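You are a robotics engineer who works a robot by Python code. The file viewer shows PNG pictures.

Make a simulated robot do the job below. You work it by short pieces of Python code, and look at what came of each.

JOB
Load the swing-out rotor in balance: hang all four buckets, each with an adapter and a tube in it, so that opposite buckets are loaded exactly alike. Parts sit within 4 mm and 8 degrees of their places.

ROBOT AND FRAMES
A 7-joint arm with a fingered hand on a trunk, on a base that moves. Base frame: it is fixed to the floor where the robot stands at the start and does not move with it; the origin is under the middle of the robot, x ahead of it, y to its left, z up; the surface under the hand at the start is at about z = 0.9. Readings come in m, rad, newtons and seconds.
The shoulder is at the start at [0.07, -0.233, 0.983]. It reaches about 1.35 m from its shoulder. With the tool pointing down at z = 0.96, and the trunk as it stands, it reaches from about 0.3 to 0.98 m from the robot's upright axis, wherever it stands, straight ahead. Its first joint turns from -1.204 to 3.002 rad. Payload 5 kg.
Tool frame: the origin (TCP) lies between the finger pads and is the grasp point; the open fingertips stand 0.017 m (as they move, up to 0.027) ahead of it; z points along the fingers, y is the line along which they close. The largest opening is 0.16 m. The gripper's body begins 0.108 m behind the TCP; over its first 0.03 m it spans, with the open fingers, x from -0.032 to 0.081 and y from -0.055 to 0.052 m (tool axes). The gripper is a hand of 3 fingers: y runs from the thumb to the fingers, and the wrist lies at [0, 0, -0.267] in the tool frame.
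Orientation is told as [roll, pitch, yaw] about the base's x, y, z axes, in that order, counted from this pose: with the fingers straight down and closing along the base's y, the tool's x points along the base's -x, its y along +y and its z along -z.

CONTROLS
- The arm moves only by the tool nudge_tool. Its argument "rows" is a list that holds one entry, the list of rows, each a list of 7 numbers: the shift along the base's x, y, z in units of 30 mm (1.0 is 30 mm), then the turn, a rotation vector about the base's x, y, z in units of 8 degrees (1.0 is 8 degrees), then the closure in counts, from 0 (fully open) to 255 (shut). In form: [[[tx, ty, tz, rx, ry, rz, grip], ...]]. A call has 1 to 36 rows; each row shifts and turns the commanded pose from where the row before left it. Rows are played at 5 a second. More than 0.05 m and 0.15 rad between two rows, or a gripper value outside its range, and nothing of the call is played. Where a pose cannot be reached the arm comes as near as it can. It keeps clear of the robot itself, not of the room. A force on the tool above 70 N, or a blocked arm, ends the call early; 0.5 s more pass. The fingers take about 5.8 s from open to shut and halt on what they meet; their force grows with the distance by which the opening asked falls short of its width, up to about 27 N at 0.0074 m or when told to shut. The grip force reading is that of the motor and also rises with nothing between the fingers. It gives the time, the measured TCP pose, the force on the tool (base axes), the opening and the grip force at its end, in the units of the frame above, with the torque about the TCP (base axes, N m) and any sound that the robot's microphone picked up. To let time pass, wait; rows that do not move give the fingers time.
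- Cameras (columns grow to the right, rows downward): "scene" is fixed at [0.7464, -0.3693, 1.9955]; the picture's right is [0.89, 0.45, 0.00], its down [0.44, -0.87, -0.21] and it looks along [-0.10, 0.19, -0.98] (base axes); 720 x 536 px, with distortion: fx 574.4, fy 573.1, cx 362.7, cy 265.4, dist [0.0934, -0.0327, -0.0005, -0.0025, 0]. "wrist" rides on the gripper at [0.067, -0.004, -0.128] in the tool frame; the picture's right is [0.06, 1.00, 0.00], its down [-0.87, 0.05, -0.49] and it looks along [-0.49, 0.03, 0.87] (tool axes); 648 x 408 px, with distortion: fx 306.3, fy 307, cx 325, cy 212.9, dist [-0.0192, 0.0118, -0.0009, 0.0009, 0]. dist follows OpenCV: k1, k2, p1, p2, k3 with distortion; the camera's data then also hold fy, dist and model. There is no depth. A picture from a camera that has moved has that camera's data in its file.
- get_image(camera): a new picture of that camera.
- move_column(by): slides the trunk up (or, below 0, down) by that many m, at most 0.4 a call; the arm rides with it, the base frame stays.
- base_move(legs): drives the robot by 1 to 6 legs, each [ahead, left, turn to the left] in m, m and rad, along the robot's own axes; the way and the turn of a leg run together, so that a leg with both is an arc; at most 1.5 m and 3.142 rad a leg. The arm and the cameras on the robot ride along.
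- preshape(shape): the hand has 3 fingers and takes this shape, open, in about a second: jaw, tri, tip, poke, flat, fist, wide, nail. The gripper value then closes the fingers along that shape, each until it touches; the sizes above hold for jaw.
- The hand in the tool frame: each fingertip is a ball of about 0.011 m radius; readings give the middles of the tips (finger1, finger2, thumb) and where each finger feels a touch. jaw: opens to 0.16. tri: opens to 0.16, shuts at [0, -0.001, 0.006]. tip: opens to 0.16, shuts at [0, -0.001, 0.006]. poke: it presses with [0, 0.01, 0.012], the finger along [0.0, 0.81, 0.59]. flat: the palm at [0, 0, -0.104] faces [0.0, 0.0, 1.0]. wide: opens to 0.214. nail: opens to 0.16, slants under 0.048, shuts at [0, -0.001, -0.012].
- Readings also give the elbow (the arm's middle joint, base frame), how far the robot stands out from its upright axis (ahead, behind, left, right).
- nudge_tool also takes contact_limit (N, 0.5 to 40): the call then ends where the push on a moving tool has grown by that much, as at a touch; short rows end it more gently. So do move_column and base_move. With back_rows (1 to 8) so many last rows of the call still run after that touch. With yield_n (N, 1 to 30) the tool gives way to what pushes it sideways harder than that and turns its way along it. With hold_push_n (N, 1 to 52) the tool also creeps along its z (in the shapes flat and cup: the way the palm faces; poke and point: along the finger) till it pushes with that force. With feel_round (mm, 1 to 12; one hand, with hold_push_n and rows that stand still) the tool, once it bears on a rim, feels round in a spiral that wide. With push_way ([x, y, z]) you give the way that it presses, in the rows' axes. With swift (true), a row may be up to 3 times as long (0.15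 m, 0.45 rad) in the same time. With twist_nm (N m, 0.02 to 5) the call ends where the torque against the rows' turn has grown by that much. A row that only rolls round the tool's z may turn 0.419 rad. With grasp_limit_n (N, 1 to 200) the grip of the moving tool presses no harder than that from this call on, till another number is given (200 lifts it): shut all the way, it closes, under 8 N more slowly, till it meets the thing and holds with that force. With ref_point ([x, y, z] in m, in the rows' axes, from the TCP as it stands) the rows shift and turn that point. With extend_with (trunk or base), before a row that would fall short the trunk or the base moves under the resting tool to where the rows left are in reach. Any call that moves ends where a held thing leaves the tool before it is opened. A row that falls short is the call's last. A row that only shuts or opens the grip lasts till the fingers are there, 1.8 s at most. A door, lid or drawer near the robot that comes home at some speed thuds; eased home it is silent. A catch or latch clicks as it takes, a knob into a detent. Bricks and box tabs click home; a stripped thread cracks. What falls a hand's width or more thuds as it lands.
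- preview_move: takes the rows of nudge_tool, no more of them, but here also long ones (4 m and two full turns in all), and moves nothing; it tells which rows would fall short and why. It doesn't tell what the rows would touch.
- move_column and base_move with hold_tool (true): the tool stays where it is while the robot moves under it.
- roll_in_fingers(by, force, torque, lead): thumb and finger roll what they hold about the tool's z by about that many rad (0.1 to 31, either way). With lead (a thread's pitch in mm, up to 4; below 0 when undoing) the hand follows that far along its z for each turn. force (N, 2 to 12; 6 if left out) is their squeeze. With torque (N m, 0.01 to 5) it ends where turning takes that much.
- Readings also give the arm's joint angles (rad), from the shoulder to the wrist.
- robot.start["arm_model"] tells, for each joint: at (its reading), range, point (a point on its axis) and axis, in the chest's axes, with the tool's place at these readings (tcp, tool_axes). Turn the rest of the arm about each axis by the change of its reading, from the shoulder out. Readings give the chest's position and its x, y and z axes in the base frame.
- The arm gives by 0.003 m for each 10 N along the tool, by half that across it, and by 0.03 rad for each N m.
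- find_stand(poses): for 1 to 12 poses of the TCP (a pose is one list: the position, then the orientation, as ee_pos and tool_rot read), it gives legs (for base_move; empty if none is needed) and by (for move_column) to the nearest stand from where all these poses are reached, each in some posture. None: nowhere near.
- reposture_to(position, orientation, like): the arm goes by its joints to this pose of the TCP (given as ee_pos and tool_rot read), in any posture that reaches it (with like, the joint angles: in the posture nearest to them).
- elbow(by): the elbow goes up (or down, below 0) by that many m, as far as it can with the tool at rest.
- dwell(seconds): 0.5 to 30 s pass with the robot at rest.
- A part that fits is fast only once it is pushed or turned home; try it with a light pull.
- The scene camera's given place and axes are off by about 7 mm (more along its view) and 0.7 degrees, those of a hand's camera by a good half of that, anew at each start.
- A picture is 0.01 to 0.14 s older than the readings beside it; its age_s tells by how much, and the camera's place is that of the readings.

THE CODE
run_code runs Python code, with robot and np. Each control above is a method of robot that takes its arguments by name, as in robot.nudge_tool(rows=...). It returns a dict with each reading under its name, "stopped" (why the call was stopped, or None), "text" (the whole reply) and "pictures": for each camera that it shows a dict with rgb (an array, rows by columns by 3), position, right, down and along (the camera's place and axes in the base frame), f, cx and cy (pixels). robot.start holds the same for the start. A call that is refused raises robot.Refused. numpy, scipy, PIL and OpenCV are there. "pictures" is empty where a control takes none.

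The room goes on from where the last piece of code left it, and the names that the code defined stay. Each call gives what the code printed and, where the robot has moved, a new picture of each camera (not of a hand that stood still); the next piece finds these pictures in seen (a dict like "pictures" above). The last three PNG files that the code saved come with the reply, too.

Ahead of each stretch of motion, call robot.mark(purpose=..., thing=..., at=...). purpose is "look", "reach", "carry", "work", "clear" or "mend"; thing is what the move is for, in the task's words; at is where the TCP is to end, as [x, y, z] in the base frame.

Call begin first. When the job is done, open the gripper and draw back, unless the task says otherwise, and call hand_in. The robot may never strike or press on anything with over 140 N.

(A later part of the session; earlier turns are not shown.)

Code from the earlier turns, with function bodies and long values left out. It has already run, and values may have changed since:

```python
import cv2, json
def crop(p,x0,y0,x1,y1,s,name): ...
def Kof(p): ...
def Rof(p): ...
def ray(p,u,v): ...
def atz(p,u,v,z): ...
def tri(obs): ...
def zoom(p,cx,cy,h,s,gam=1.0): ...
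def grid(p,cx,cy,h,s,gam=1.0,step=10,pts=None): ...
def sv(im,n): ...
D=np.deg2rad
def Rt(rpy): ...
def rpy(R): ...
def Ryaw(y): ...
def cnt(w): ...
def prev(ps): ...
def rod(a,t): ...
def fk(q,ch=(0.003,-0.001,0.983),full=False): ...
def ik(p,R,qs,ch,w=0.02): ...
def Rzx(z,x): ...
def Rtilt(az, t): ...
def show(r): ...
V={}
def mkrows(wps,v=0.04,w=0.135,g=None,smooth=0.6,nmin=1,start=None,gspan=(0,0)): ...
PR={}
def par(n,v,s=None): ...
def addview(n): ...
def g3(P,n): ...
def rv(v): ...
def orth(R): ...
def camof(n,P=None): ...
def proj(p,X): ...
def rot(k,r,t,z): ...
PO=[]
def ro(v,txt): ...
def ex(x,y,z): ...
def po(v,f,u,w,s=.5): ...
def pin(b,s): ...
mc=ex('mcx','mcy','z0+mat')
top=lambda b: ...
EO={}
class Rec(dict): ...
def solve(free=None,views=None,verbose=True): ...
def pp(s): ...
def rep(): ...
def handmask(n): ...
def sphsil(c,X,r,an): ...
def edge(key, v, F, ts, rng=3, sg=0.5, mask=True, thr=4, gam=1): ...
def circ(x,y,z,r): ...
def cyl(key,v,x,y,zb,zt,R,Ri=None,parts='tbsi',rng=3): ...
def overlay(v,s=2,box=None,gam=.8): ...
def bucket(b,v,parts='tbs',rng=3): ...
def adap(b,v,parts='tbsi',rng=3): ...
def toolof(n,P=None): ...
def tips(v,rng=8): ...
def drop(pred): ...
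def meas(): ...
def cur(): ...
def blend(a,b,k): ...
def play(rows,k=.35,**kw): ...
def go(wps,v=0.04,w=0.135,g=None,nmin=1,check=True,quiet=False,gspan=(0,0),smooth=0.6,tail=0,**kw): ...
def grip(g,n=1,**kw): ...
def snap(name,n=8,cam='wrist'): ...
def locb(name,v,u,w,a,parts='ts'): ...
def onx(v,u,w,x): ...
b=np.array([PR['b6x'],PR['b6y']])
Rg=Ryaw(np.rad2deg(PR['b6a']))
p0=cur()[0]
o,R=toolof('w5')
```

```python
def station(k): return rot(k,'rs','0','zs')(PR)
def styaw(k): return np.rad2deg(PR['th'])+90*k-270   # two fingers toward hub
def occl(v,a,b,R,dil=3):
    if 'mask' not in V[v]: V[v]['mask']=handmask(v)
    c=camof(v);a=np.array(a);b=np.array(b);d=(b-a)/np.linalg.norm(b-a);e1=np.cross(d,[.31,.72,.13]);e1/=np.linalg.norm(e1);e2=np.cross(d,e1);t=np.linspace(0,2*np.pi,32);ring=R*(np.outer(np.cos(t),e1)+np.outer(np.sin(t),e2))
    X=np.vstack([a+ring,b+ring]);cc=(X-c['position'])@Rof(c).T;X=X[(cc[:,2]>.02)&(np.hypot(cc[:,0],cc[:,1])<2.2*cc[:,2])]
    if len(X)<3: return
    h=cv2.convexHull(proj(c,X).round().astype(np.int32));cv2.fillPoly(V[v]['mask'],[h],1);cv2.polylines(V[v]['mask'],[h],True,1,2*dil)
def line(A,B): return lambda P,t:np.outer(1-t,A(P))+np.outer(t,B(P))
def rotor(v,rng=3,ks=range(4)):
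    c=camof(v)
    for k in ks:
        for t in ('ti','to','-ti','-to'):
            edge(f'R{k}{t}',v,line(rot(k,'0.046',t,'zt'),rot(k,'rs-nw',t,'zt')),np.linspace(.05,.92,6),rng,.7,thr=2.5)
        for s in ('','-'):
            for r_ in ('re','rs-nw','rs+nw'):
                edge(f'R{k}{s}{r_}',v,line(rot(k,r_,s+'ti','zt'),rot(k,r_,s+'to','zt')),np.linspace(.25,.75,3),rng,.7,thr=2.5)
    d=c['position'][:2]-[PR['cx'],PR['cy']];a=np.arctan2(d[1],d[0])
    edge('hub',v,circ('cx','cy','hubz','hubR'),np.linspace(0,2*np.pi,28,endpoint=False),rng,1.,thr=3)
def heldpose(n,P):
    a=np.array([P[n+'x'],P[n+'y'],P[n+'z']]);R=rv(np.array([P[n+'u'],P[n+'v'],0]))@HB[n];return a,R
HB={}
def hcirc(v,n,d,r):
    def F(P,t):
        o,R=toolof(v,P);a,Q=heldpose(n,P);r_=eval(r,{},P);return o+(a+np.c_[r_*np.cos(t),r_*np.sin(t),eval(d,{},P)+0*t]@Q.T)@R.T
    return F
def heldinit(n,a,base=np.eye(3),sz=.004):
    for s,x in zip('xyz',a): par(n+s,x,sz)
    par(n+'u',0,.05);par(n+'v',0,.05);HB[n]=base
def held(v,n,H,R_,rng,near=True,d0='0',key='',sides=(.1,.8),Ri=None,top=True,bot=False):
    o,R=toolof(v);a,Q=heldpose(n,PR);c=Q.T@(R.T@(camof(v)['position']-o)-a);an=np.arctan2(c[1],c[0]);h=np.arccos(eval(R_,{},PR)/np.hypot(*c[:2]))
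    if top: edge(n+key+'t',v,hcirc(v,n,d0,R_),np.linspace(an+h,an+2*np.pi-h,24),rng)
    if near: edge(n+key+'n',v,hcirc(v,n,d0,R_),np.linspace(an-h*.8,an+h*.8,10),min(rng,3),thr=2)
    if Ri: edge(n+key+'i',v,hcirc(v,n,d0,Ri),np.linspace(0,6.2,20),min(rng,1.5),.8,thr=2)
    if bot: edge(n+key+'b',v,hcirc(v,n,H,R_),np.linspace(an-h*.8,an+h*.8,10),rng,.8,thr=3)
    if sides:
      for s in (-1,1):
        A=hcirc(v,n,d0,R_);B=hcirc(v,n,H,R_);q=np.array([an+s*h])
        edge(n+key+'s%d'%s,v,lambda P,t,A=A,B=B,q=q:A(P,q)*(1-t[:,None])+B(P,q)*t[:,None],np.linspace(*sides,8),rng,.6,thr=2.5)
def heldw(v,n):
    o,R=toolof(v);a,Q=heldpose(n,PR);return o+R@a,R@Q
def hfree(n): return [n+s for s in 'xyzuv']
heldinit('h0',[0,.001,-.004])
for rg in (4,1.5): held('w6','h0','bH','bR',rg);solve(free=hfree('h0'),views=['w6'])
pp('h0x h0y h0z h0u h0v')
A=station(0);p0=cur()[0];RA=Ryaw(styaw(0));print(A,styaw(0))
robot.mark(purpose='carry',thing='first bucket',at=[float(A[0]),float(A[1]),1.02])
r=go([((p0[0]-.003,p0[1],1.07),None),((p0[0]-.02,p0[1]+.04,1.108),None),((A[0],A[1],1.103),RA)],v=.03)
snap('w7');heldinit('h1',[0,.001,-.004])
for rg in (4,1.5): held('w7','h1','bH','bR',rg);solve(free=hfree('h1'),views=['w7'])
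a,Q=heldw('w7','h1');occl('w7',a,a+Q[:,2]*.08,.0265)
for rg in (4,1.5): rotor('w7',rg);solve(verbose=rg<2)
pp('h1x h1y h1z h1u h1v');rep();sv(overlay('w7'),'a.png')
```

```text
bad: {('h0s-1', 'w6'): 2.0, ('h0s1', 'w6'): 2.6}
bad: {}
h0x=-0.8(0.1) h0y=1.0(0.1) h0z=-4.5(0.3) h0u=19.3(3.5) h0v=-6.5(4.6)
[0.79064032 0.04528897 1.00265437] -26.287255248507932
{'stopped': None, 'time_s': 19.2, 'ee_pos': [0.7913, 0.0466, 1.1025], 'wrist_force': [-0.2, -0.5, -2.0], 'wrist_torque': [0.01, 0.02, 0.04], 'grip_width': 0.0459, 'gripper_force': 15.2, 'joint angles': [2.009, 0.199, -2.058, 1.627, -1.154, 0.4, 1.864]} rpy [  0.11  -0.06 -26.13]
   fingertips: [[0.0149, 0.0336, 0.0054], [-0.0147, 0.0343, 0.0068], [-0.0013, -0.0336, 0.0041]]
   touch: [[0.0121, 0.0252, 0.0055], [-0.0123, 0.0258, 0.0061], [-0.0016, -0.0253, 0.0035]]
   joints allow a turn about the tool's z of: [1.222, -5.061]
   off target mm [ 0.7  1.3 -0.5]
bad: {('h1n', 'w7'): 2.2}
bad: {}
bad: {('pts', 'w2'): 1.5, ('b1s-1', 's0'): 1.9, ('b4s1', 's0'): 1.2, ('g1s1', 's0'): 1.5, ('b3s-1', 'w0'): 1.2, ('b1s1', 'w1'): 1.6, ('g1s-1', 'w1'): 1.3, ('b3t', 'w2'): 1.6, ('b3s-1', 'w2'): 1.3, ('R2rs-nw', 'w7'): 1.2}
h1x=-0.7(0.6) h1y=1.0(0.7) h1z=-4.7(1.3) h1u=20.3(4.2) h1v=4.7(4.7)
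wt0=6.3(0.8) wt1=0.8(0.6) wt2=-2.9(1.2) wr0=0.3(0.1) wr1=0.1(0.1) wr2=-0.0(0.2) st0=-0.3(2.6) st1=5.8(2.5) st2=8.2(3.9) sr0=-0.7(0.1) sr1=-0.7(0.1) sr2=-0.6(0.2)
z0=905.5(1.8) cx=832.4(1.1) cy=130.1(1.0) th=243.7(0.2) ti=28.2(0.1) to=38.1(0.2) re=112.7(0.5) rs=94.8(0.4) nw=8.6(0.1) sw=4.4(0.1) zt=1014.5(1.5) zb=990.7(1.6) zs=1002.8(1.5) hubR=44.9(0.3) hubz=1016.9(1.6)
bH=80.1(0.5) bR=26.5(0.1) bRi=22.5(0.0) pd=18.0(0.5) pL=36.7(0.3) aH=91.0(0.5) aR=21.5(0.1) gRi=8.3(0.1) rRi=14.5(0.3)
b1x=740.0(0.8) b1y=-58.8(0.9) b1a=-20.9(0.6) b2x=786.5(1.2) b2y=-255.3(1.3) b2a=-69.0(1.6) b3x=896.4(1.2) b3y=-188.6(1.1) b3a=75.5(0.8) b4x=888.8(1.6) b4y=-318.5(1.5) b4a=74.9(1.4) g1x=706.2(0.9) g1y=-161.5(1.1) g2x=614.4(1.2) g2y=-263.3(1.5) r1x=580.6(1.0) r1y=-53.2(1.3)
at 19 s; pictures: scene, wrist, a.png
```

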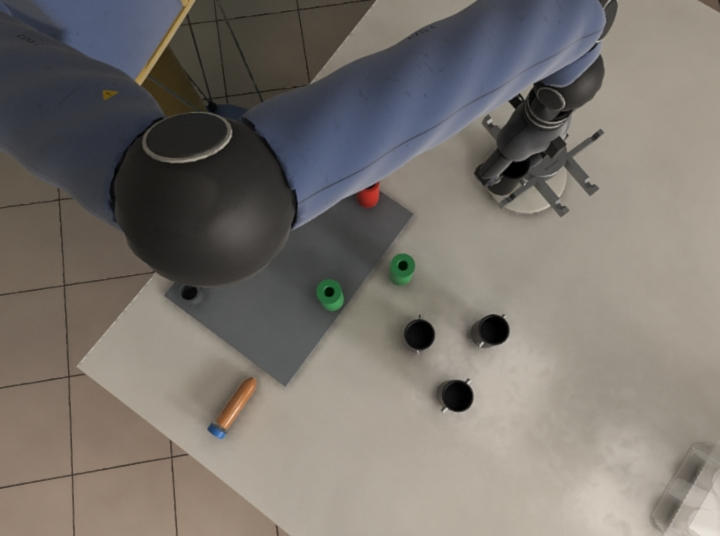

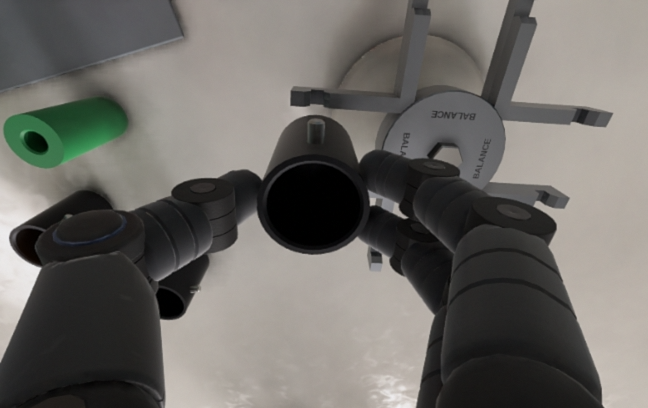

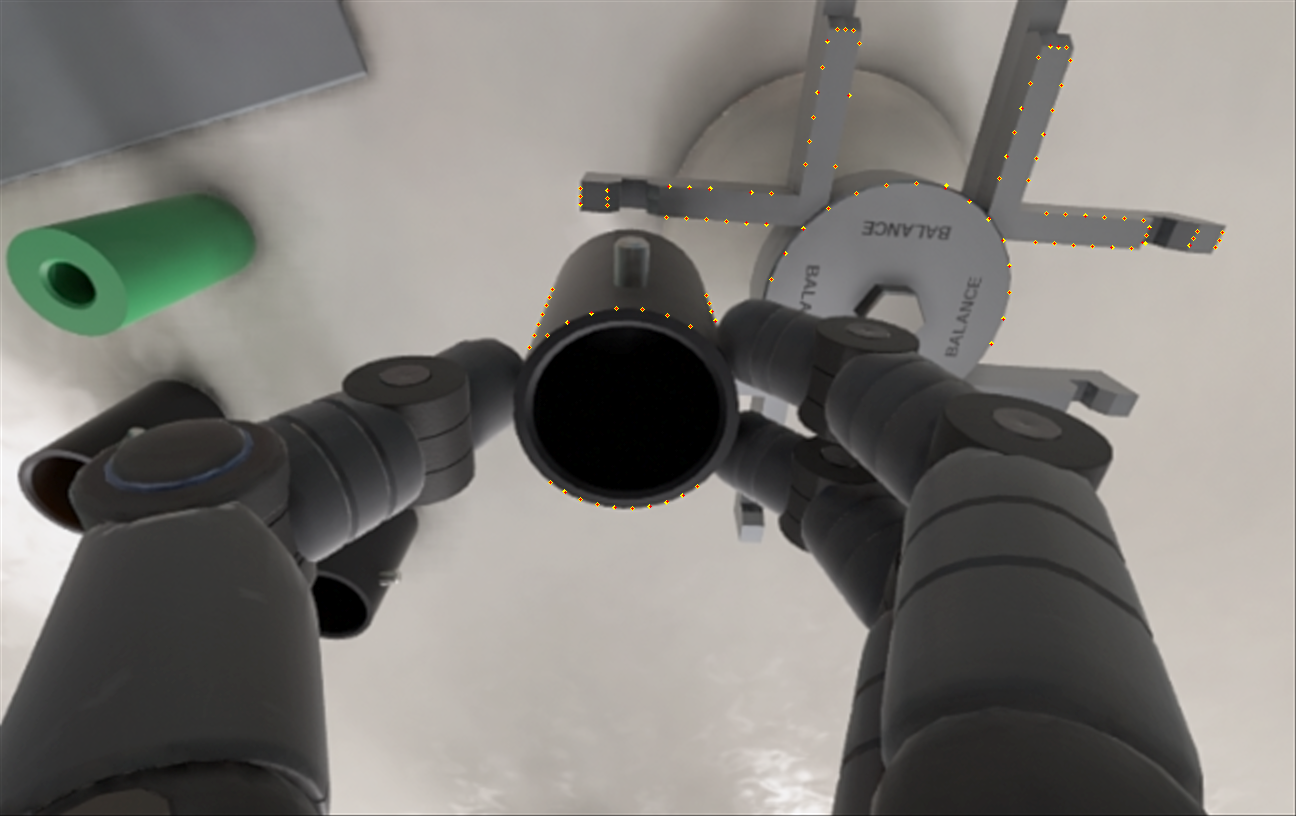

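```python
def local(k,X):
    a=PR['th']+k*np.pi/2;d=np.array(X)-station(k);return np.array([d[0]*np.cos(a)+d[1]*np.sin(a),-d[0]*np.sin(a)+d[1]*np.cos(a),d[2]])
po('w7',mc,184,37.3,.8)
for rg in (3,1.5): held('w7','h1','bH','bR',rg,bot=True,sides=(.1,.95));adap('g1','w7','tbs',rg);solve(verbose=False)
pp('h1x h1y h1z h1u h1v')
def relb(v,n,k):
    a,Q=heldw(v,n);print('rad,lat,z mm: pin',(local(k,a+Q[:,2]*PR['pd'])*1e3).round(1),'foot',(local(k,a+Q[:,2]*PR['bH'])*1e3).round(1));return a,Q
a,Q=relb('w7','h1',0);print(toolof('w7')[0],cur()[0])
e=station(0)-(a+Q[:,2]*.05);e[2]=0;print(e)
assert np.linalg.norm(e)<.002
r=go([(cur()[0]+e+[0,0,-.008],None),(cur()[0]+e+[0,0,-.066],None)],v=.012,contact_limit=4)
snap('w8');heldinit('h2',[0,.001,-.004])
for rg in (4,1.5): held('w8','h2','bH','bR',rg,bot=True,sides=(.1,.95));solve(free=hfree('h2'),views=['w8'])
a,Q=heldw('w8','h2');occl('w8',a,a+Q[:,2]*.08,.0265)
for rg in (4,1.5): rotor('w8',rg);solve(verbose=rg<2)
pp('h2x h2y h2z h2u h2v');relb('w8','h2',0);sv(overlay('w8'),'a.png')
```

```text
h1x=-0.7(0.6) h1y=1.0(0.7) h1z=-4.7(1.3) h1u=20.3(4.2) h1v=4.7(4.7)
rad,lat,z mm: pin [-2.   0.5 86.9] foot [-0.8  0.4 24.7]
[0.79095141 0.04630805 1.10319384] [0.79087121 0.04574783 1.102825  ]
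[-0.00101577 -0.00102079  0.        ]
{'stopped': None, 'time_s': 22.3, 'ee_pos': [0.7883, 0.0443, 1.0372], 'wrist_force': [-0.3, -0.1, -2.3], 'wrist_torque': [0.02, -0.01, 0.04], 'grip_width': 0.0459, 'gripper_force': 15.0, 'joint angles': [1.932, 0.194, -2.086, 1.627, -1.112, 0.323, 1.871]} rpy [  0.11   0.06 -26.13]
   fingertips: [[0.0144, 0.0319, 0.0068], [-0.0147, 0.0343, 0.0068], [-0.0013, -0.0336, 0.0041]]
   touch: [[0.0121, 0.0247, 0.0065], [-0.013, 0.0262, 0.0065], [-0.0012, -0.0251, 0.0038]]
   joints allow a turn about the tool's z of: [1.222, -5.061]
   off target mm [-1.6 -0.4  0.4]
bad: {('h2n', 'w8'): 2.2}
bad: {}
bad: {('pts', 'w2'): 1.5, ('pts', 'w7'): 1.8, ('b1s-1', 's0'): 1.9, ('b4s1', 's0'): 1.2, ('g1s1', 's0'): 1.4, ('b3s-1', 'w0'): 1.2, ('b1s1', 'w1'): 1.6, ('g1s-1', 'w1'): 1.2, ('tip2', 'w0'): 1.1, ('b3t', 'w2'): 1.6, ('b3s-1', 'w2'): 1.3, ('R2rs-nw', 'w7'): 1.2}
h2x=-0.7(0.6) h2y=1.0(0.7) h2z=-4.7(1.3) h2u=20.7(3.4) h2v=4.1(4.4)
rad,lat,z mm: pin [ 0.6  0.2 21.9] foot [  1.8   0.  -40.4]
at 22 s; pictures: scene, wrist, a.png
```

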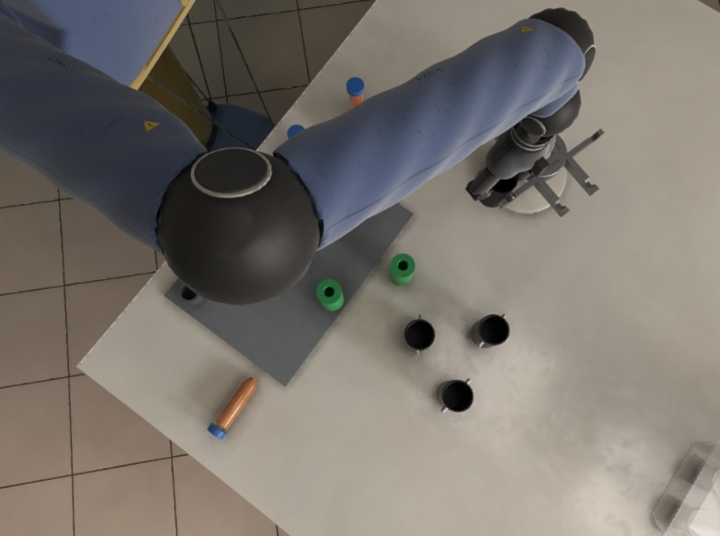

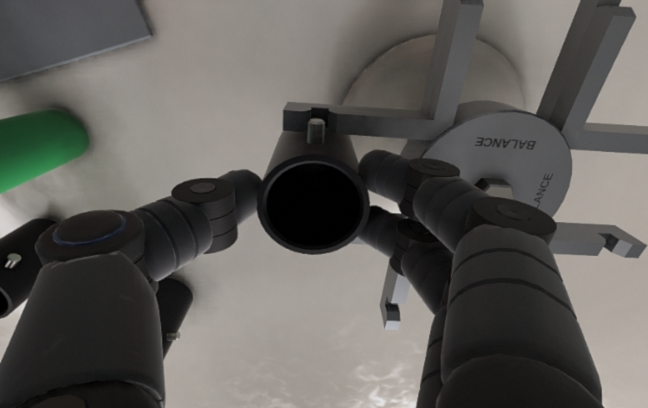

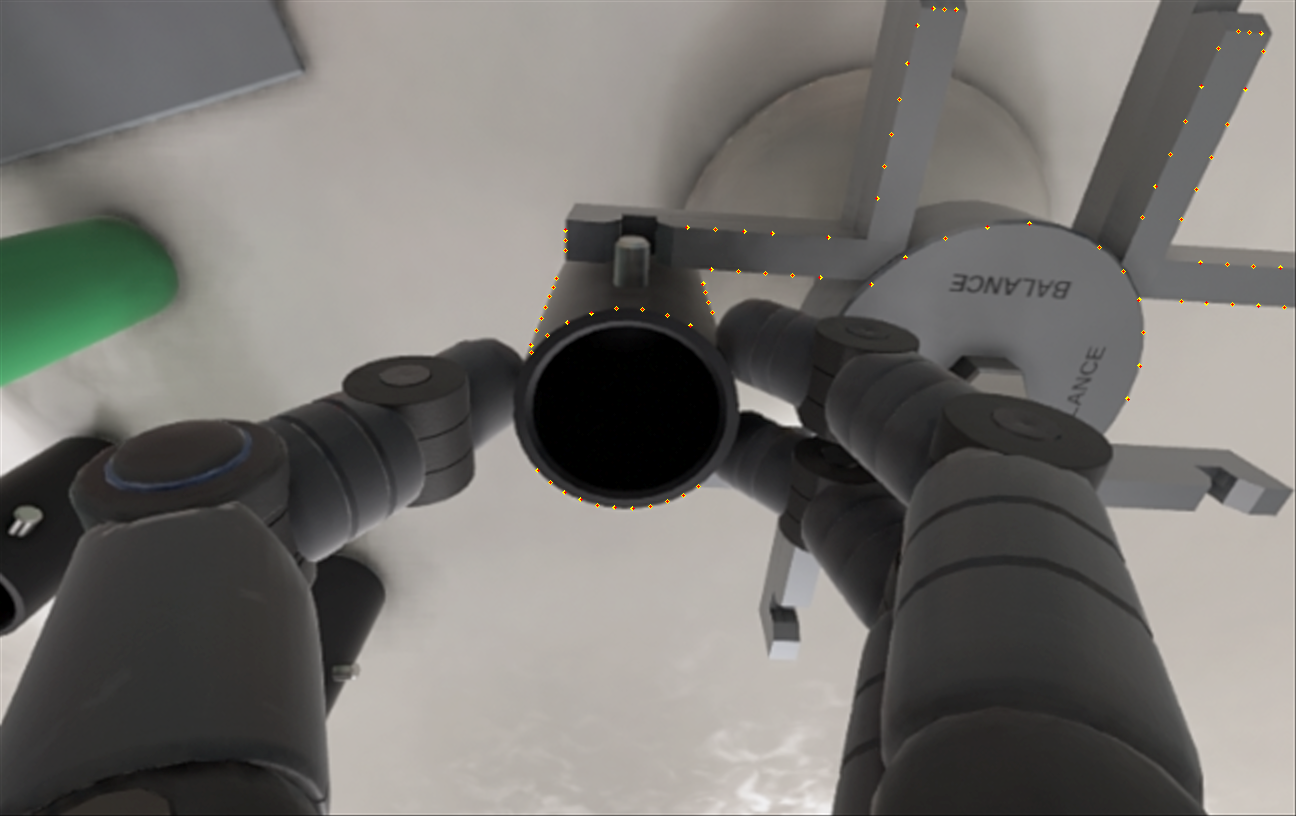

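```python
a,Q=heldw('w8','h2');e=station(0)-(a+Q[:,2]*PR['pd']);e[2]+=.0036-.0012
r=go([(cur()[0]+e,None)],v=.0035,contact_limit=4,tail=2)
snap('w9');sv(zoom(V['w9'],340,170,110,5,.7),'a.png')
```

```text
{'stopped': "stopped in row 7: the force on the tool changed by as much as was asked; the commanded pose now lies on the row's line, as far along as the tool got", 'time_s': 24.2, 'ee_pos': [0.7895, 0.0453, 1.0221], 'wrist_force': [-2.1, 1.5, -0.3], 'wrist_torque': [0.05, 0.01, -0.01], 'grip_width': 0.0459, 'gripper_force': 14.8, 'joint angles': [1.911, 0.192, -2.087, 1.62, -1.107, 0.305, 1.869]} rpy [  0.11   0.06 -26.13]
   fingertips: [[0.0144, 0.0319, 0.0068], [-0.0147, 0.0343, 0.0068], [-0.0013, -0.0336, 0.0041]]
   touch: [[0.0119, 0.0251, 0.006], [-0.0128, 0.0266, 0.0059], [-0.0023, -0.0256, 0.0032]]
   joints allow a turn about the tool's z of: [1.222, -5.061]
   stopped in row 7: the force on the tool changed by as much as was asked; the commanded pose now lies on the row's line, as far along as the tool got
   off target mm [0.1 0.1 4.6]
at 24 s; pictures: scene, wrist, a.png
```

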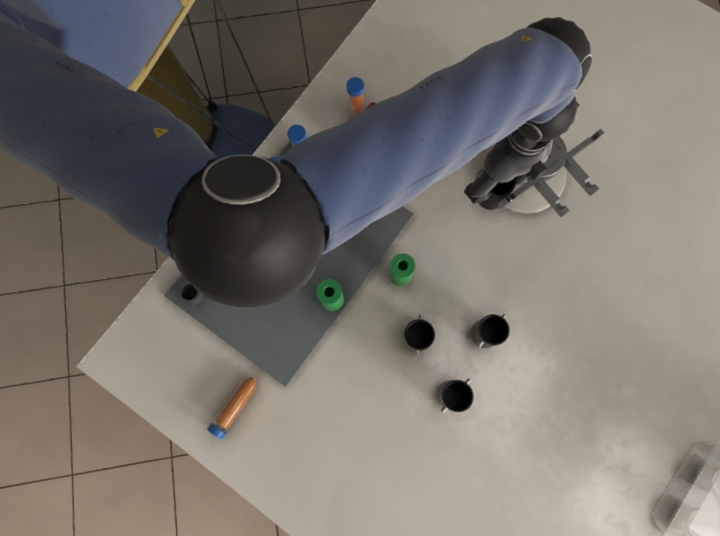

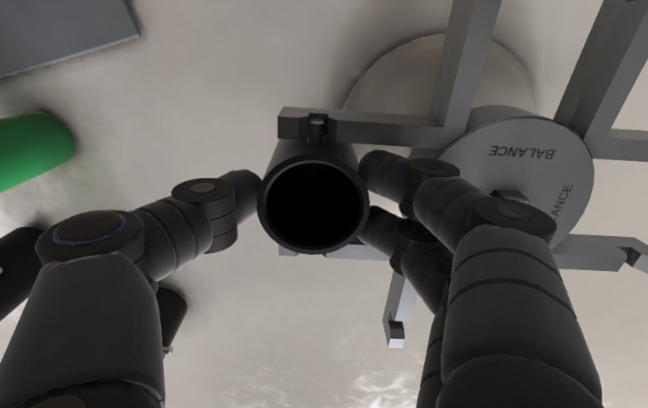

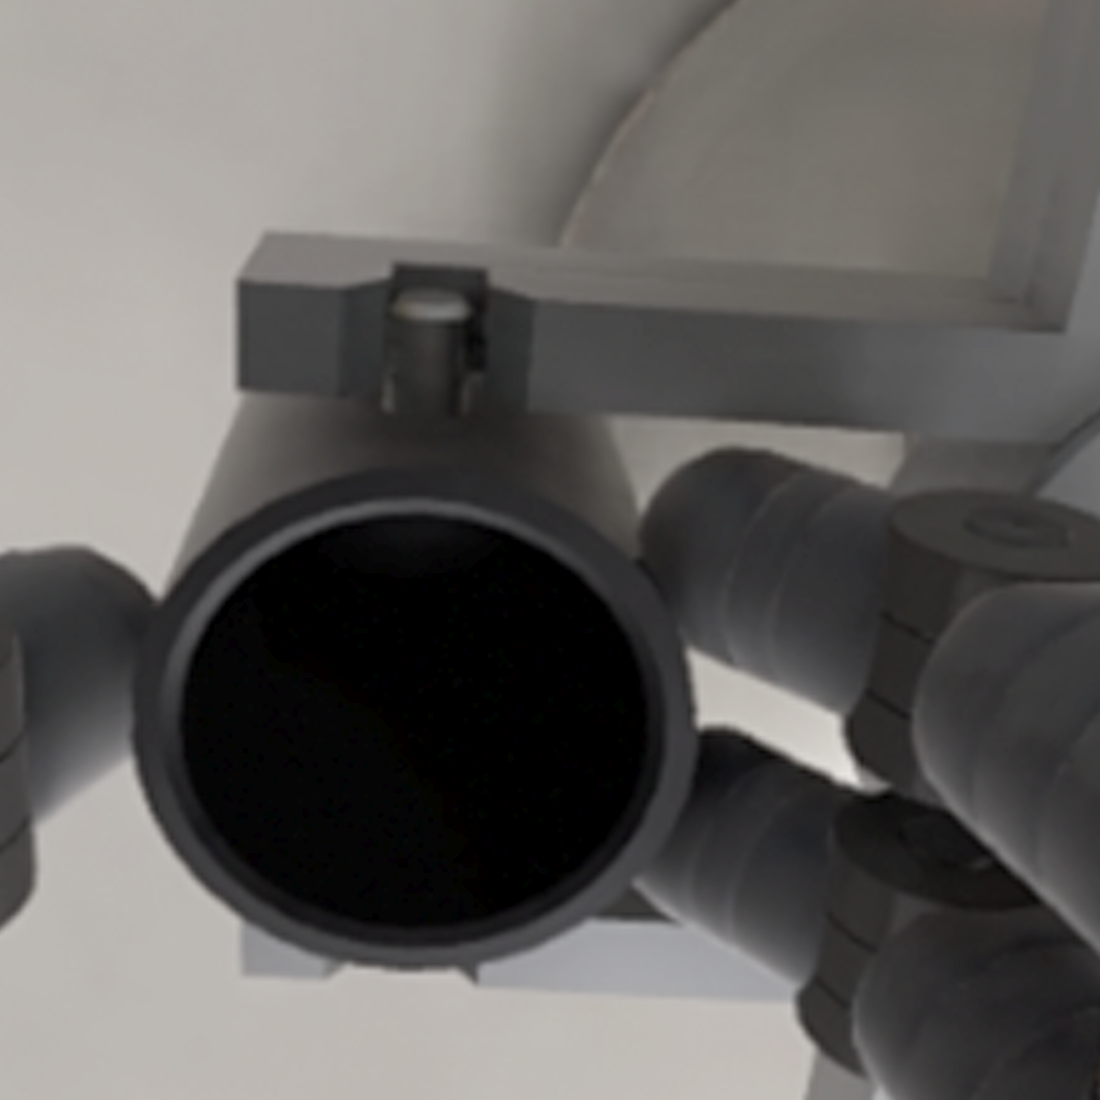

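```python
def fitheldb(v,n,k,full=False):
    heldinit(n,[0,.001,-.004])
    for rg in (4,1.5): held(v,n,'bH','bR',rg,bot=cur()[0][2]>1.08,sides=(.1,.95 if cur()[0][2]>1.08 else .5));solve(free=hfree(n),views=[v],verbose=rg<2)
    a,Q=heldw(v,n);occl(v,a,a+Q[:,2]*.08,.0265)
    for j in HUNG: occl(v,station(j)+[0,0,.0216],station(j)+[0,0,-.0585],.028)
    for rg in (4,1.5):
        rotor(v,rg);solve(free=[f'{v}_{s}{i}' for s in 'tr' for i in range(3)],views=[v],verbose=rg<2)
    if full: solve(verbose=False)
    pp(' '.join(hfree(n)));print('viewcorr',(g3(PR,v+'_t')*1e3).round(1),(g3(PR,v+'_r')*1e3).round(1));return relb(v,n,k)
HUNG=[]
fitheldb('w9','h3',0);o,R=toolof('w9');print(o)
for t in V['w9']['tips']: print((local(0,o+R@t)*1e3).round(1))
```

```text
bad: {}
bad: {}
h3x=-0.3(0.3) h3y=0.9(0.2) h3z=-5.3(0.7) h3u=10.8(9.4) h3v=3.6(13.0)
viewcorr [-0.4 -1.  -0.1] [-0.2 -0.5 -0. ]
rad,lat,z mm: pin [0.1 0.1 6.9] foot [  0.6  -0.1 -55.4]
[0.78983835 0.04451746 1.02223798]
[-31.1 -14.7  12.8]
[-33.6  14.4  12.8]
[34.4  1.2 15.3]
at 24 s; pictures: none, as the robot has not moved
```

```python
r=go([(cur()[0]+[-.0006,.0003,-.0042],None)],v=.0015,contact_limit=4,tail=2)
snap('w10');fitheldb('w10','h4',0);sv(zoom(V['w10'],340,170,110,5,.7),'a.png')
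```

```text
{'stopped': "stopped in row 3: the force on the tool changed by as much as was asked; the commanded pose now lies on the row's line, as far along as the tool got", 'time_s': 25.4, 'ee_pos': [0.7895, 0.0453, 1.0221], 'wrist_force': [-2.7, 1.5, -0.3], 'wrist_torque': [0.02, 0.0, -0.01], 'grip_width': 0.0459, 'gripper_force': 15.0, 'joint angles': [1.909, 0.194, -2.086, 1.62, -1.107, 0.304, 1.869]} rpy [  0.11   0.06 -26.13]
   fingertips: [[0.0144, 0.0319, 0.0068], [-0.0147, 0.0343, 0.0068], [-0.0013, -0.0336, 0.0041]]
   touch: [[0.012, 0.0252, 0.0061], [-0.0133, 0.0255, 0.006], [-0.0025, -0.0251, 0.0035]]
   joints allow a turn about the tool's z of: [1.222, -5.061]
   stopped in row 3: the force on the tool changed by as much as was asked; the commanded pose now lies on the row's line, as far along as the tool got
   off target mm [ 0.6 -0.3  4.2]
bad: {('h4n', 'w10'): 1.1}
bad: {('h4n', 'w10'): 1.1}
h4x=-0.4(0.3) h4y=0.8(0.2) h4z=-5.2(0.7) h4u=10.8(9.4) h4v=3.3(13.0)
viewcorr [-0.4 -1.  -0.1] [-0.1 -0.5 -0.1]
rad,lat,z mm: pin [0.1 0.2 6.8] foot [  0.5   0.  -55.5]
at 25 s; pictures: scene, wrist, a.png
```

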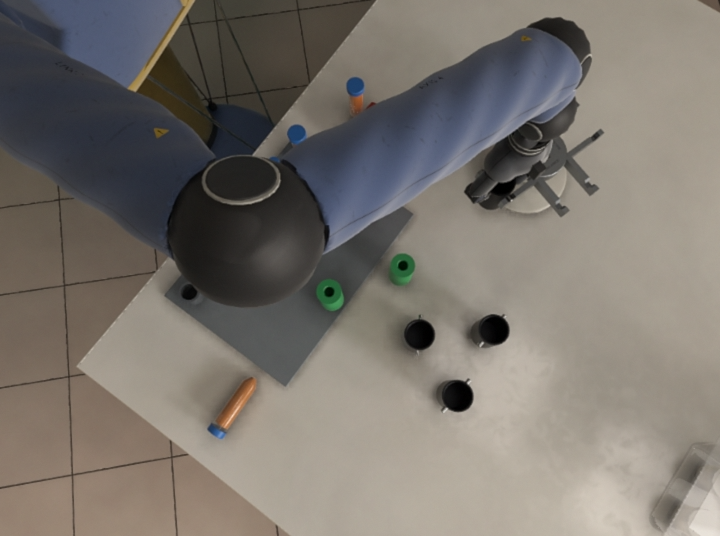

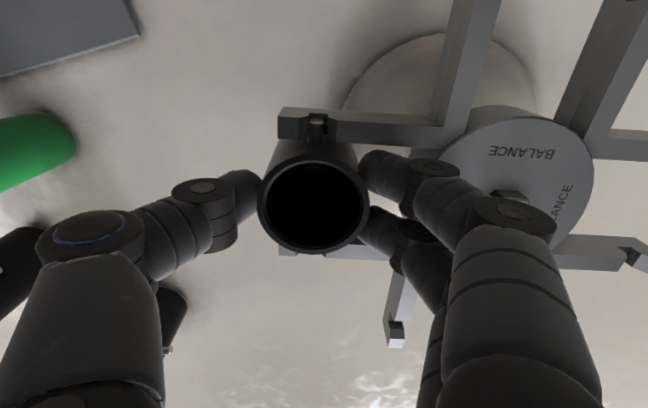

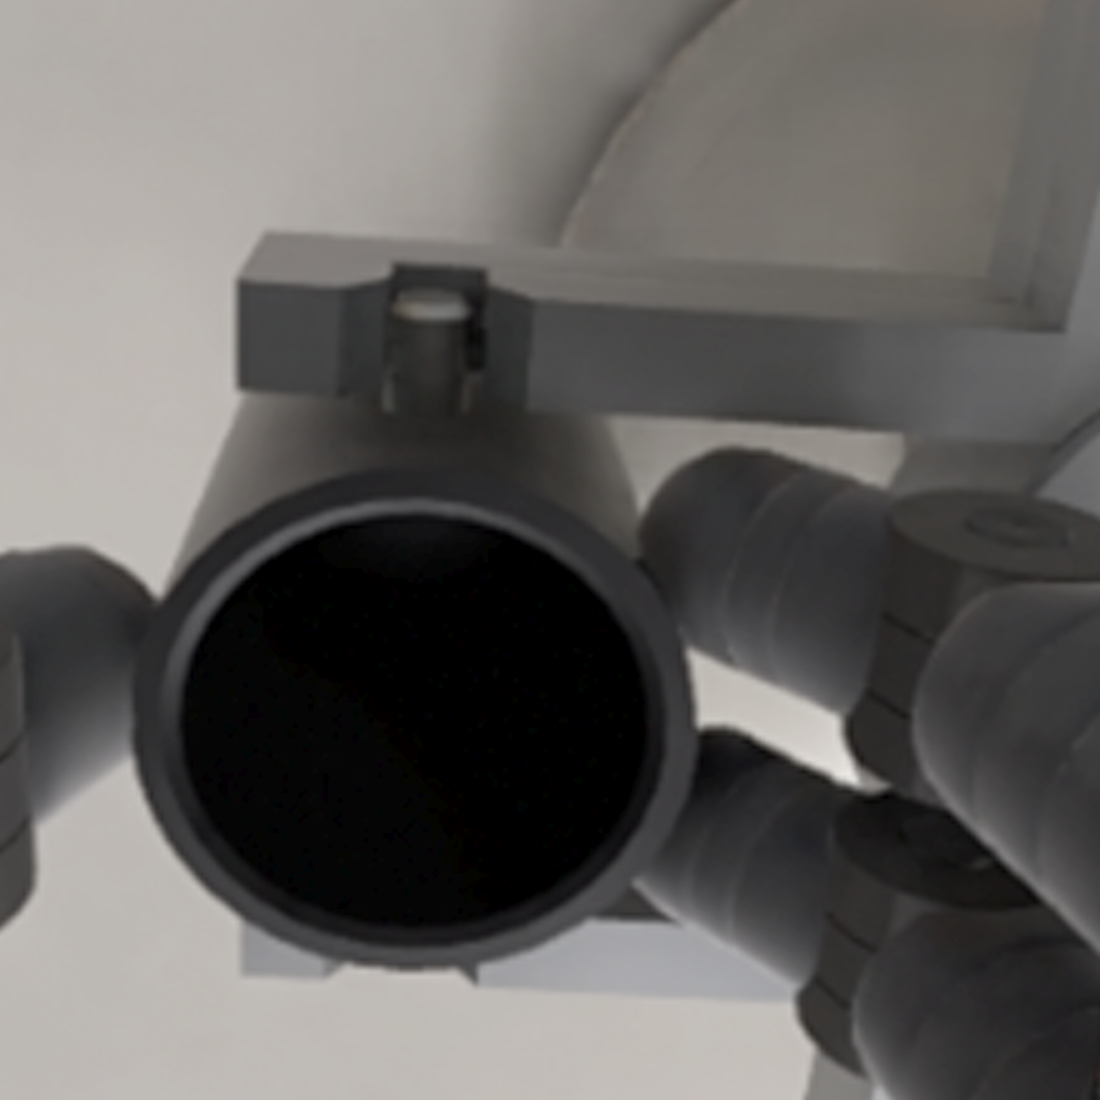

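```python
p0=cur()[0]
robot.mark(purpose='clear',thing='first bucket',at=[float(p0[0]),float(p0[1]),1.065])
r=grip(cnt(.056))
snap('w11');fitheldb('w11','h5',0);sv(zoom(V['w11'],340,170,110,5,.7),'a.png')
```

```text
{'stopped': None, 'time_s': 26.5, 'ee_pos': [0.7898, 0.0447, 1.0219], 'wrist_force': [0.5, -0.3, -0.3], 'wrist_torque': [0.02, -0.03, 0.0], 'grip_width': 0.0558, 'gripper_force': 0.0, 'joint angles': [1.909, 0.194, -2.086, 1.62, -1.107, 0.304, 1.868]} rpy [  0.11  -0.06 -26.13]
   mean force: [-0.26, 0.74, 0.31]
   fingertips: [[0.0146, 0.0383, 0.0061], [-0.0154, 0.0374, 0.0049], [0.0009, -0.039, 0.0043]]
   joints allow a turn about the tool's z of: [1.222, -5.061]
bad: {('h5n', 'w11'): 1.2}
bad: {('h5n', 'w11'): 1.2}
h5x=0.4(0.1) h5y=1.1(0.1) h5z=-5.3(0.2) h5u=7.6(4.6) h5v=-4.9(5.5)
viewcorr [-0.4 -0.2  1. ] [ 0.5 -0.2 -0. ]
rad,lat,z mm: pin [0.  0.4 6.3] foot [  0.3   0.8 -56. ]
at 27 s; pictures: scene, wrist, a.png
```

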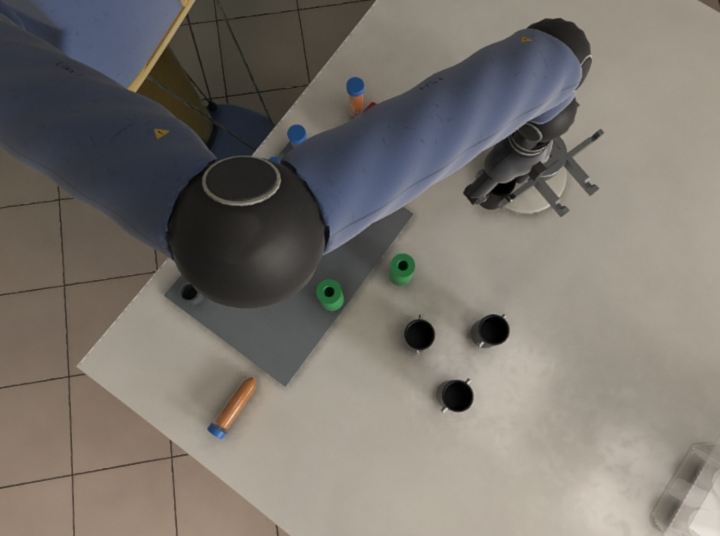

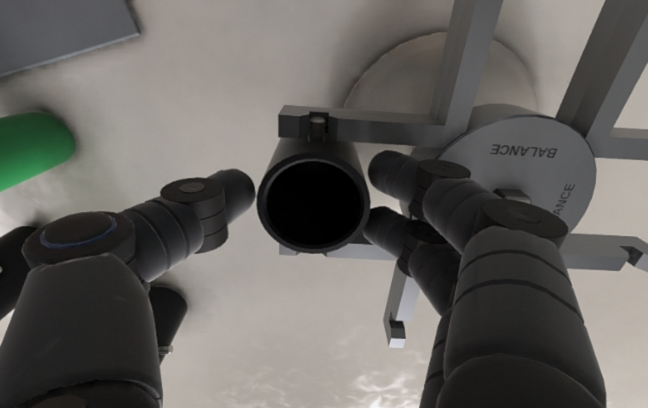

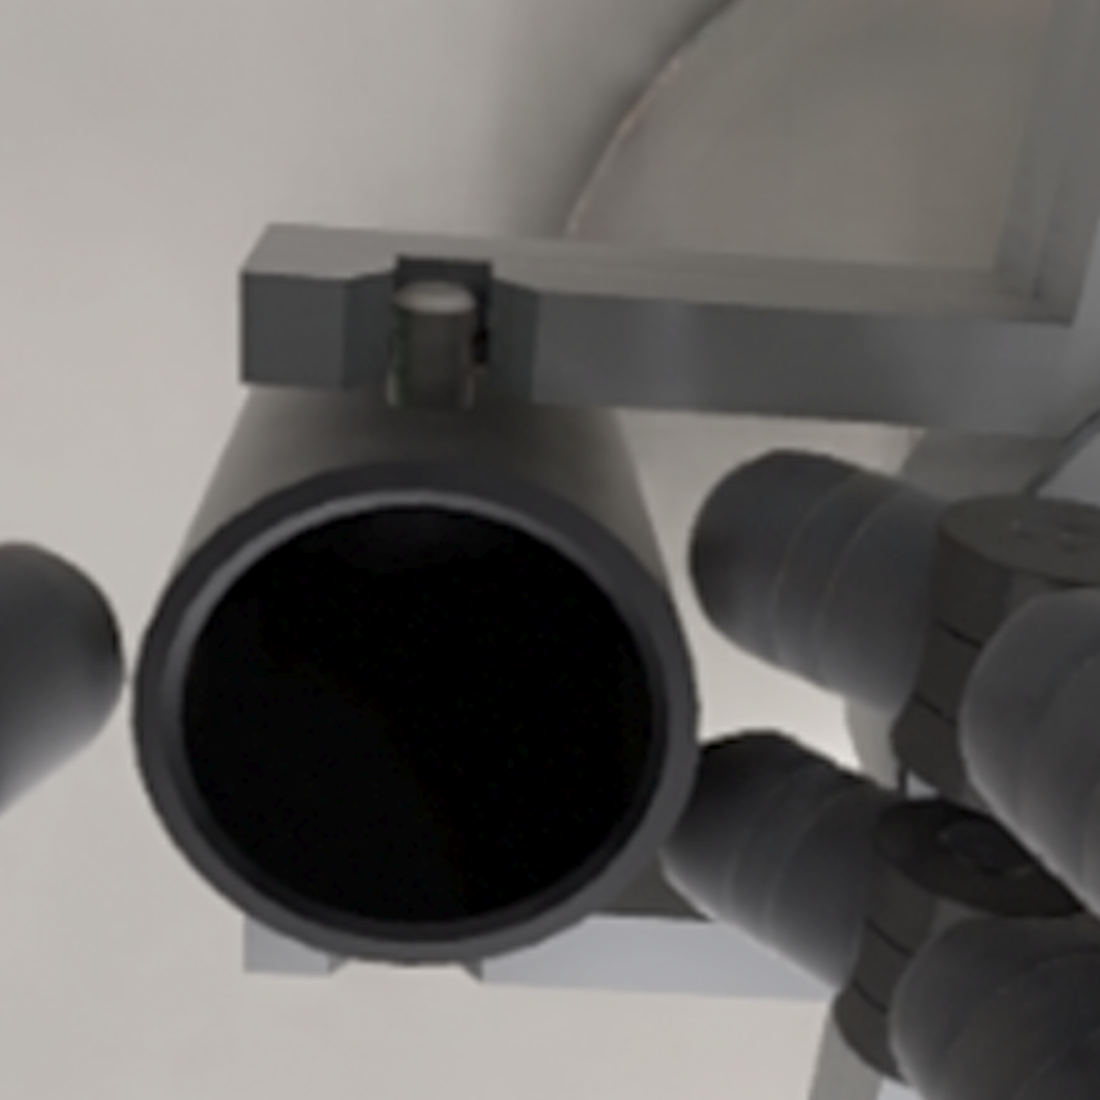

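```python
drop(lambda k:k[1] in('w9','w10'))
HUNG.append(0)
def vfree(v): return [f'{v}_{s}{i}' for s in 'tr' for i in range(3)]
def tobucket(b,yaw,name):
    p0=cur()[0];B=np.array([PR[b+'x'],PR[b+'y']]);Rg=Ryaw(yaw)
    robot.mark(purpose='reach',thing=name,at=[*map(float,B),0.9815])
    d=(B-p0[:2]);d/=np.linalg.norm(d)
    return go([((p0[0],p0[1],1.07),None),((*(B-d*.03),1.05),Rg),((*B,1.018),Rg)],v=.035,w=.145,g=cnt(.075),gspan=(.2,0))
r=tobucket('b4',np.rad2deg(PR['b4a']),'second bucket')
snap('w12')
for rg in (7,3,1.5): bucket('b4','w12','ts',rg);solve(free=vfree('w12'),views=['w12'],verbose=rg<2)
print(g3(PR,'w12_t'),g3(PR,'w12_r'))
sv(overlay('w12',4,(200,70,420,240)),'a.png');sv(grid(V['w12'],310,150,65,7,.6),'b.png')
```

```text
{'stopped': None, 'time_s': 30.2, 'ee_pos': [0.8885, -0.3171, 1.0182], 'wrist_force': [0.3, 0.1, -0.8], 'wrist_torque': [-0.02, 0.0, -0.01], 'grip_width': 0.0746, 'gripper_force': 0.2, 'joint angles': [1.913, 0.599, -2.197, 1.454, -1.175, 0.323, -0.469]} rpy [ 0.11 -0.17 74.71]
   fingertips: [[0.0153, 0.0479, 0.0062], [-0.0147, 0.0488, 0.0064], [-0.0002, -0.0486, 0.0042]]
   joints allow a turn about the tool's z of: [3.491, -2.618]
   off target mm [-0.4  1.4  0.2]
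bad: {('b4s-1', 'w12'): 2.0}
[-0.00199385  0.00047618 -0.0007188 ] [0.00046443 0.00422685 0.00061767]
at 30 s; pictures: scene, wrist, a.png, b.png
```

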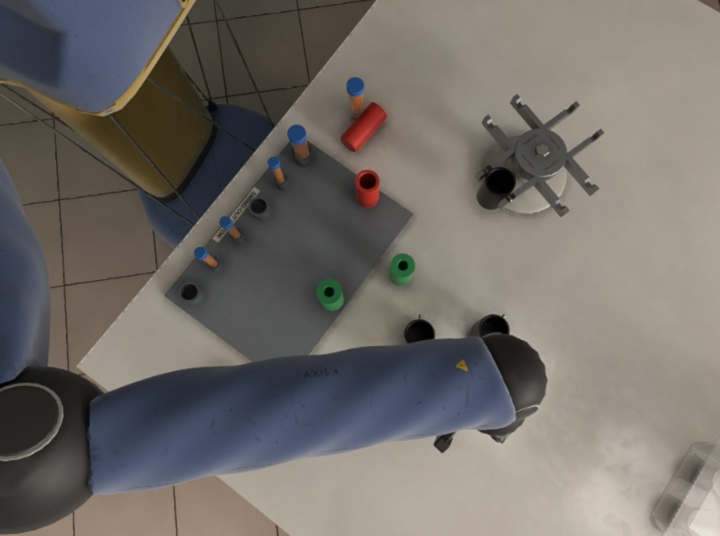

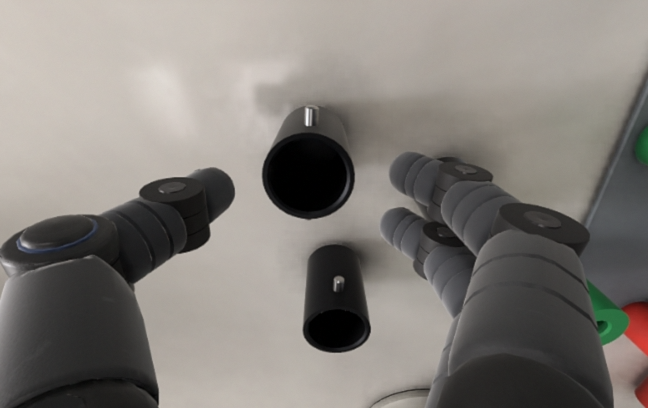

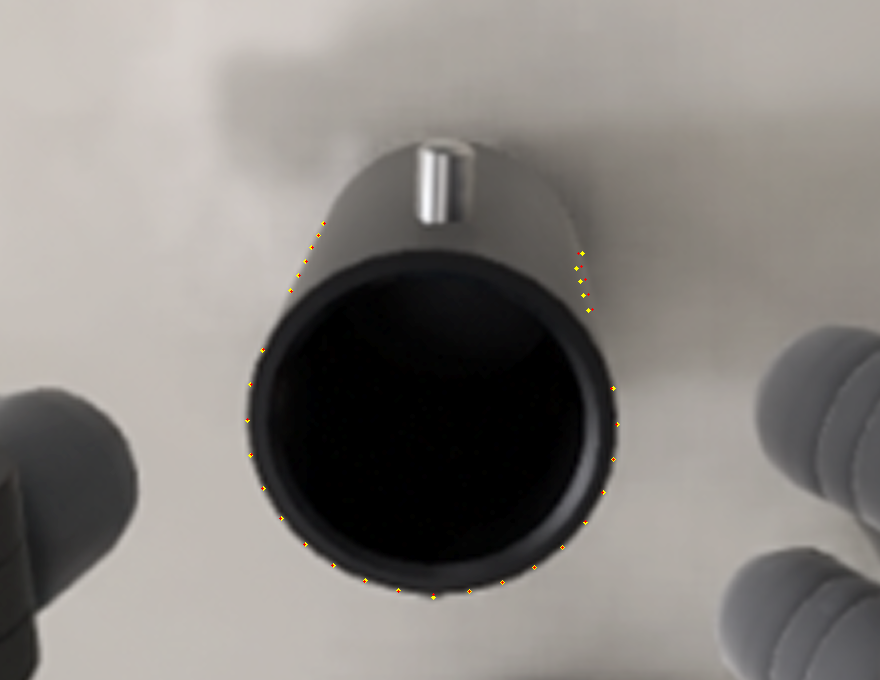

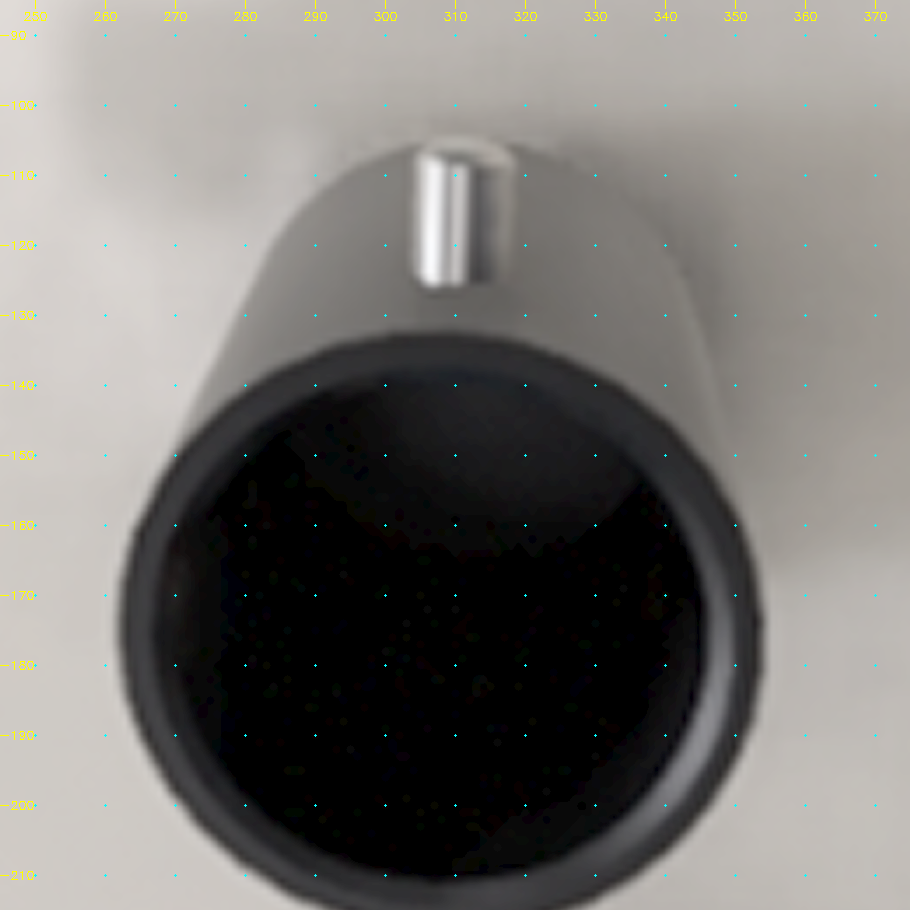

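```python
def bnear(b,v,rg):
    d=camof(v)['position'][:2]-[PR[b+'x'],PR[b+'y']];a=np.arctan2(d[1],d[0]);edge(b+'n',v,circ(b+'x',b+'y','z0+bH','bR'),a+np.linspace(-1,1,10),min(rg,3),thr=2)
po('w12',pin('b4',-1),311.3,106.7,.7)
for rg in (3,1.5): bucket('b4','w12','ts',rg);bnear('b4','w12',rg);bucket('b3','w12','tbs',rg);solve(verbose=rg<2)
rep()
def intool(v,X): o,R=toolof(v);return R.T@(np.array(X)-o)
def graspbucket(b,v,v2,flip=0):
    o,R=toolof(v);tgt=np.array([PR[b+'x'],PR[b+'y'],PR['z0']+PR['bH']-.004]);Rg=Ryaw(np.rad2deg(PR[b+'a'])+flip);tgt-=Rg@[-.0005,.001,0]
    print('delta',(tgt-o).round(4))
    r=go([(cur()[0]+tgt-o,Rg)],v=.014)
    snap(v2)
    for rg in (7,3,1.5): bucket(b,v2,'t',rg);bnear(b,v2,rg);solve(free=vfree(v2),views=[v2],verbose=rg<2)
    e=intool(v2,[PR[b+'x'],PR[b+'y'],PR['z0']+PR['bH']]);n=len(EO.get((b+'t',v2),[0,0,[]])[2]);print('rim in tool',e.round(4),n)
    assert n>=17 and np.linalg.norm(e[:2])<.004
    return grip(255,grasp_limit_n=15)
r=graspbucket('b4','w12','w13')
```

```text
bad: {('pts', 'w2'): 1.5, ('pts', 'w7'): 1.8, ('b1s-1', 's0'): 1.9, ('b4s1', 's0'): 1.2, ('g1s1', 's0'): 1.4, ('b3s-1', 'w0'): 1.2, ('b1s1', 'w1'): 1.6, ('g1s-1', 'w1'): 1.2, ('tip2', 'w0'): 1.2, ('b3t', 'w2'): 1.5, ('b3s-1', 'w2'): 1.3, ('R2rs-nw', 'w7'): 1.2, ('h5n', 'w11'): 1.2, ('b4s-1', 'w12'): 2.2}
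wt0=6.2(0.8) wt1=0.9(0.5) wt2=-2.7(1.2) wr0=0.2(0.1) wr1=0.3(0.1) wr2=-0.1(0.2) st0=0.5(2.5) st1=6.1(2.4) st2=6.6(2.9) sr0=-0.7(0.1) sr1=-0.7(0.1) sr2=-0.7(0.2)
z0=904.5(1.3) cx=832.6(0.9) cy=130.6(0.8) th=243.9(0.2) ti=28.2(0.1) to=38.2(0.1) re=112.8(0.3) rs=94.9(0.3) nw=8.6(0.1) sw=4.4(0.1) zt=1014.1(1.2) zb=990.3(1.3) zs=1002.4(1.3) hubR=45.0(0.2) hubz=1016.3(1.3)
bH=80.3(0.4) bR=26.6(0.1) bRi=22.5(0.0) pd=17.9(0.5) pL=36.7(0.2) aH=91.4(0.4) aR=21.5(0.1) gRi=8.3(0.1) rRi=14.5(0.3)
b1x=740.4(0.6) b1y=-58.8(0.8) b1a=-20.8(0.6) b2x=787.5(0.8) b2y=-255.6(0.9) b2a=-68.9(1.7) b3x=897.5(0.8) b3y=-188.5(0.7) b3a=75.5(0.8) b4x=890.1(1.0) b4y=-318.6(0.9) b4a=75.1(0.6) g1x=706.7(0.7) g1y=-161.7(0.9) g2x=615.0(1.0) g2y=-264.0(1.2) r1x=580.6(0.8) r1y=-53.5(1.2)
delta [ 0.0038  0.0003 -0.0369]
{'stopped': None, 'time_s': 31.4, 'ee_pos': [0.8934, -0.3165, 0.982], 'wrist_force': [0.1, -0.2, -0.9], 'wrist_torque': [-0.01, -0.02, 0.01], 'grip_width': 0.0746, 'gripper_force': 0.0, 'joint angles': [1.862, 0.588, -2.197, 1.429, -1.143, 0.297, -0.473]} rpy [-6.00e-02 -1.10e-01  7.46e+01]
   fingertips: [[0.0153, 0.0479, 0.0062], [-0.0147, 0.0488, 0.0064], [-0.0002, -0.0486, 0.0042]]
   joints allow a turn about the tool's z of: [3.491, -2.618]
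   off target mm [0.8 1.2 0.8]
bad: {}
rim in tool [ 0.0017  0.0009 -0.0038] 20
{'stopped': None, 'time_s': 33.4, 'ee_pos': [0.8934, -0.3177, 0.9797], 'wrist_force': [0.4, 0.6, 0.4], 'wrist_torque': [-0.05, 0.04, 0.0], 'grip_width': 0.0458, 'gripper_force': 15.4, 'joint angles': [1.861, 0.588, -2.197, 1.429, -1.143, 0.297, -0.473]} rpy [-6.00e-02 -1.10e-01  7.46e+01]
   mean force: [-0.04, 0.06, -0.05]
   fingertips: [[0.015, 0.0325, 0.0065], [-0.0153, 0.033, 0.0069], [-0.0004, -0.0351, 0.0039]]
   touch: [[0.0137, 0.0247, 0.0063], [-0.0129, 0.025, 0.0059], [0.0006, -0.0264, 0.0037]]
   joints allow a turn about the tool's z of: [3.491, -2.618]
at 33 s; pictures: scene, wrist
```

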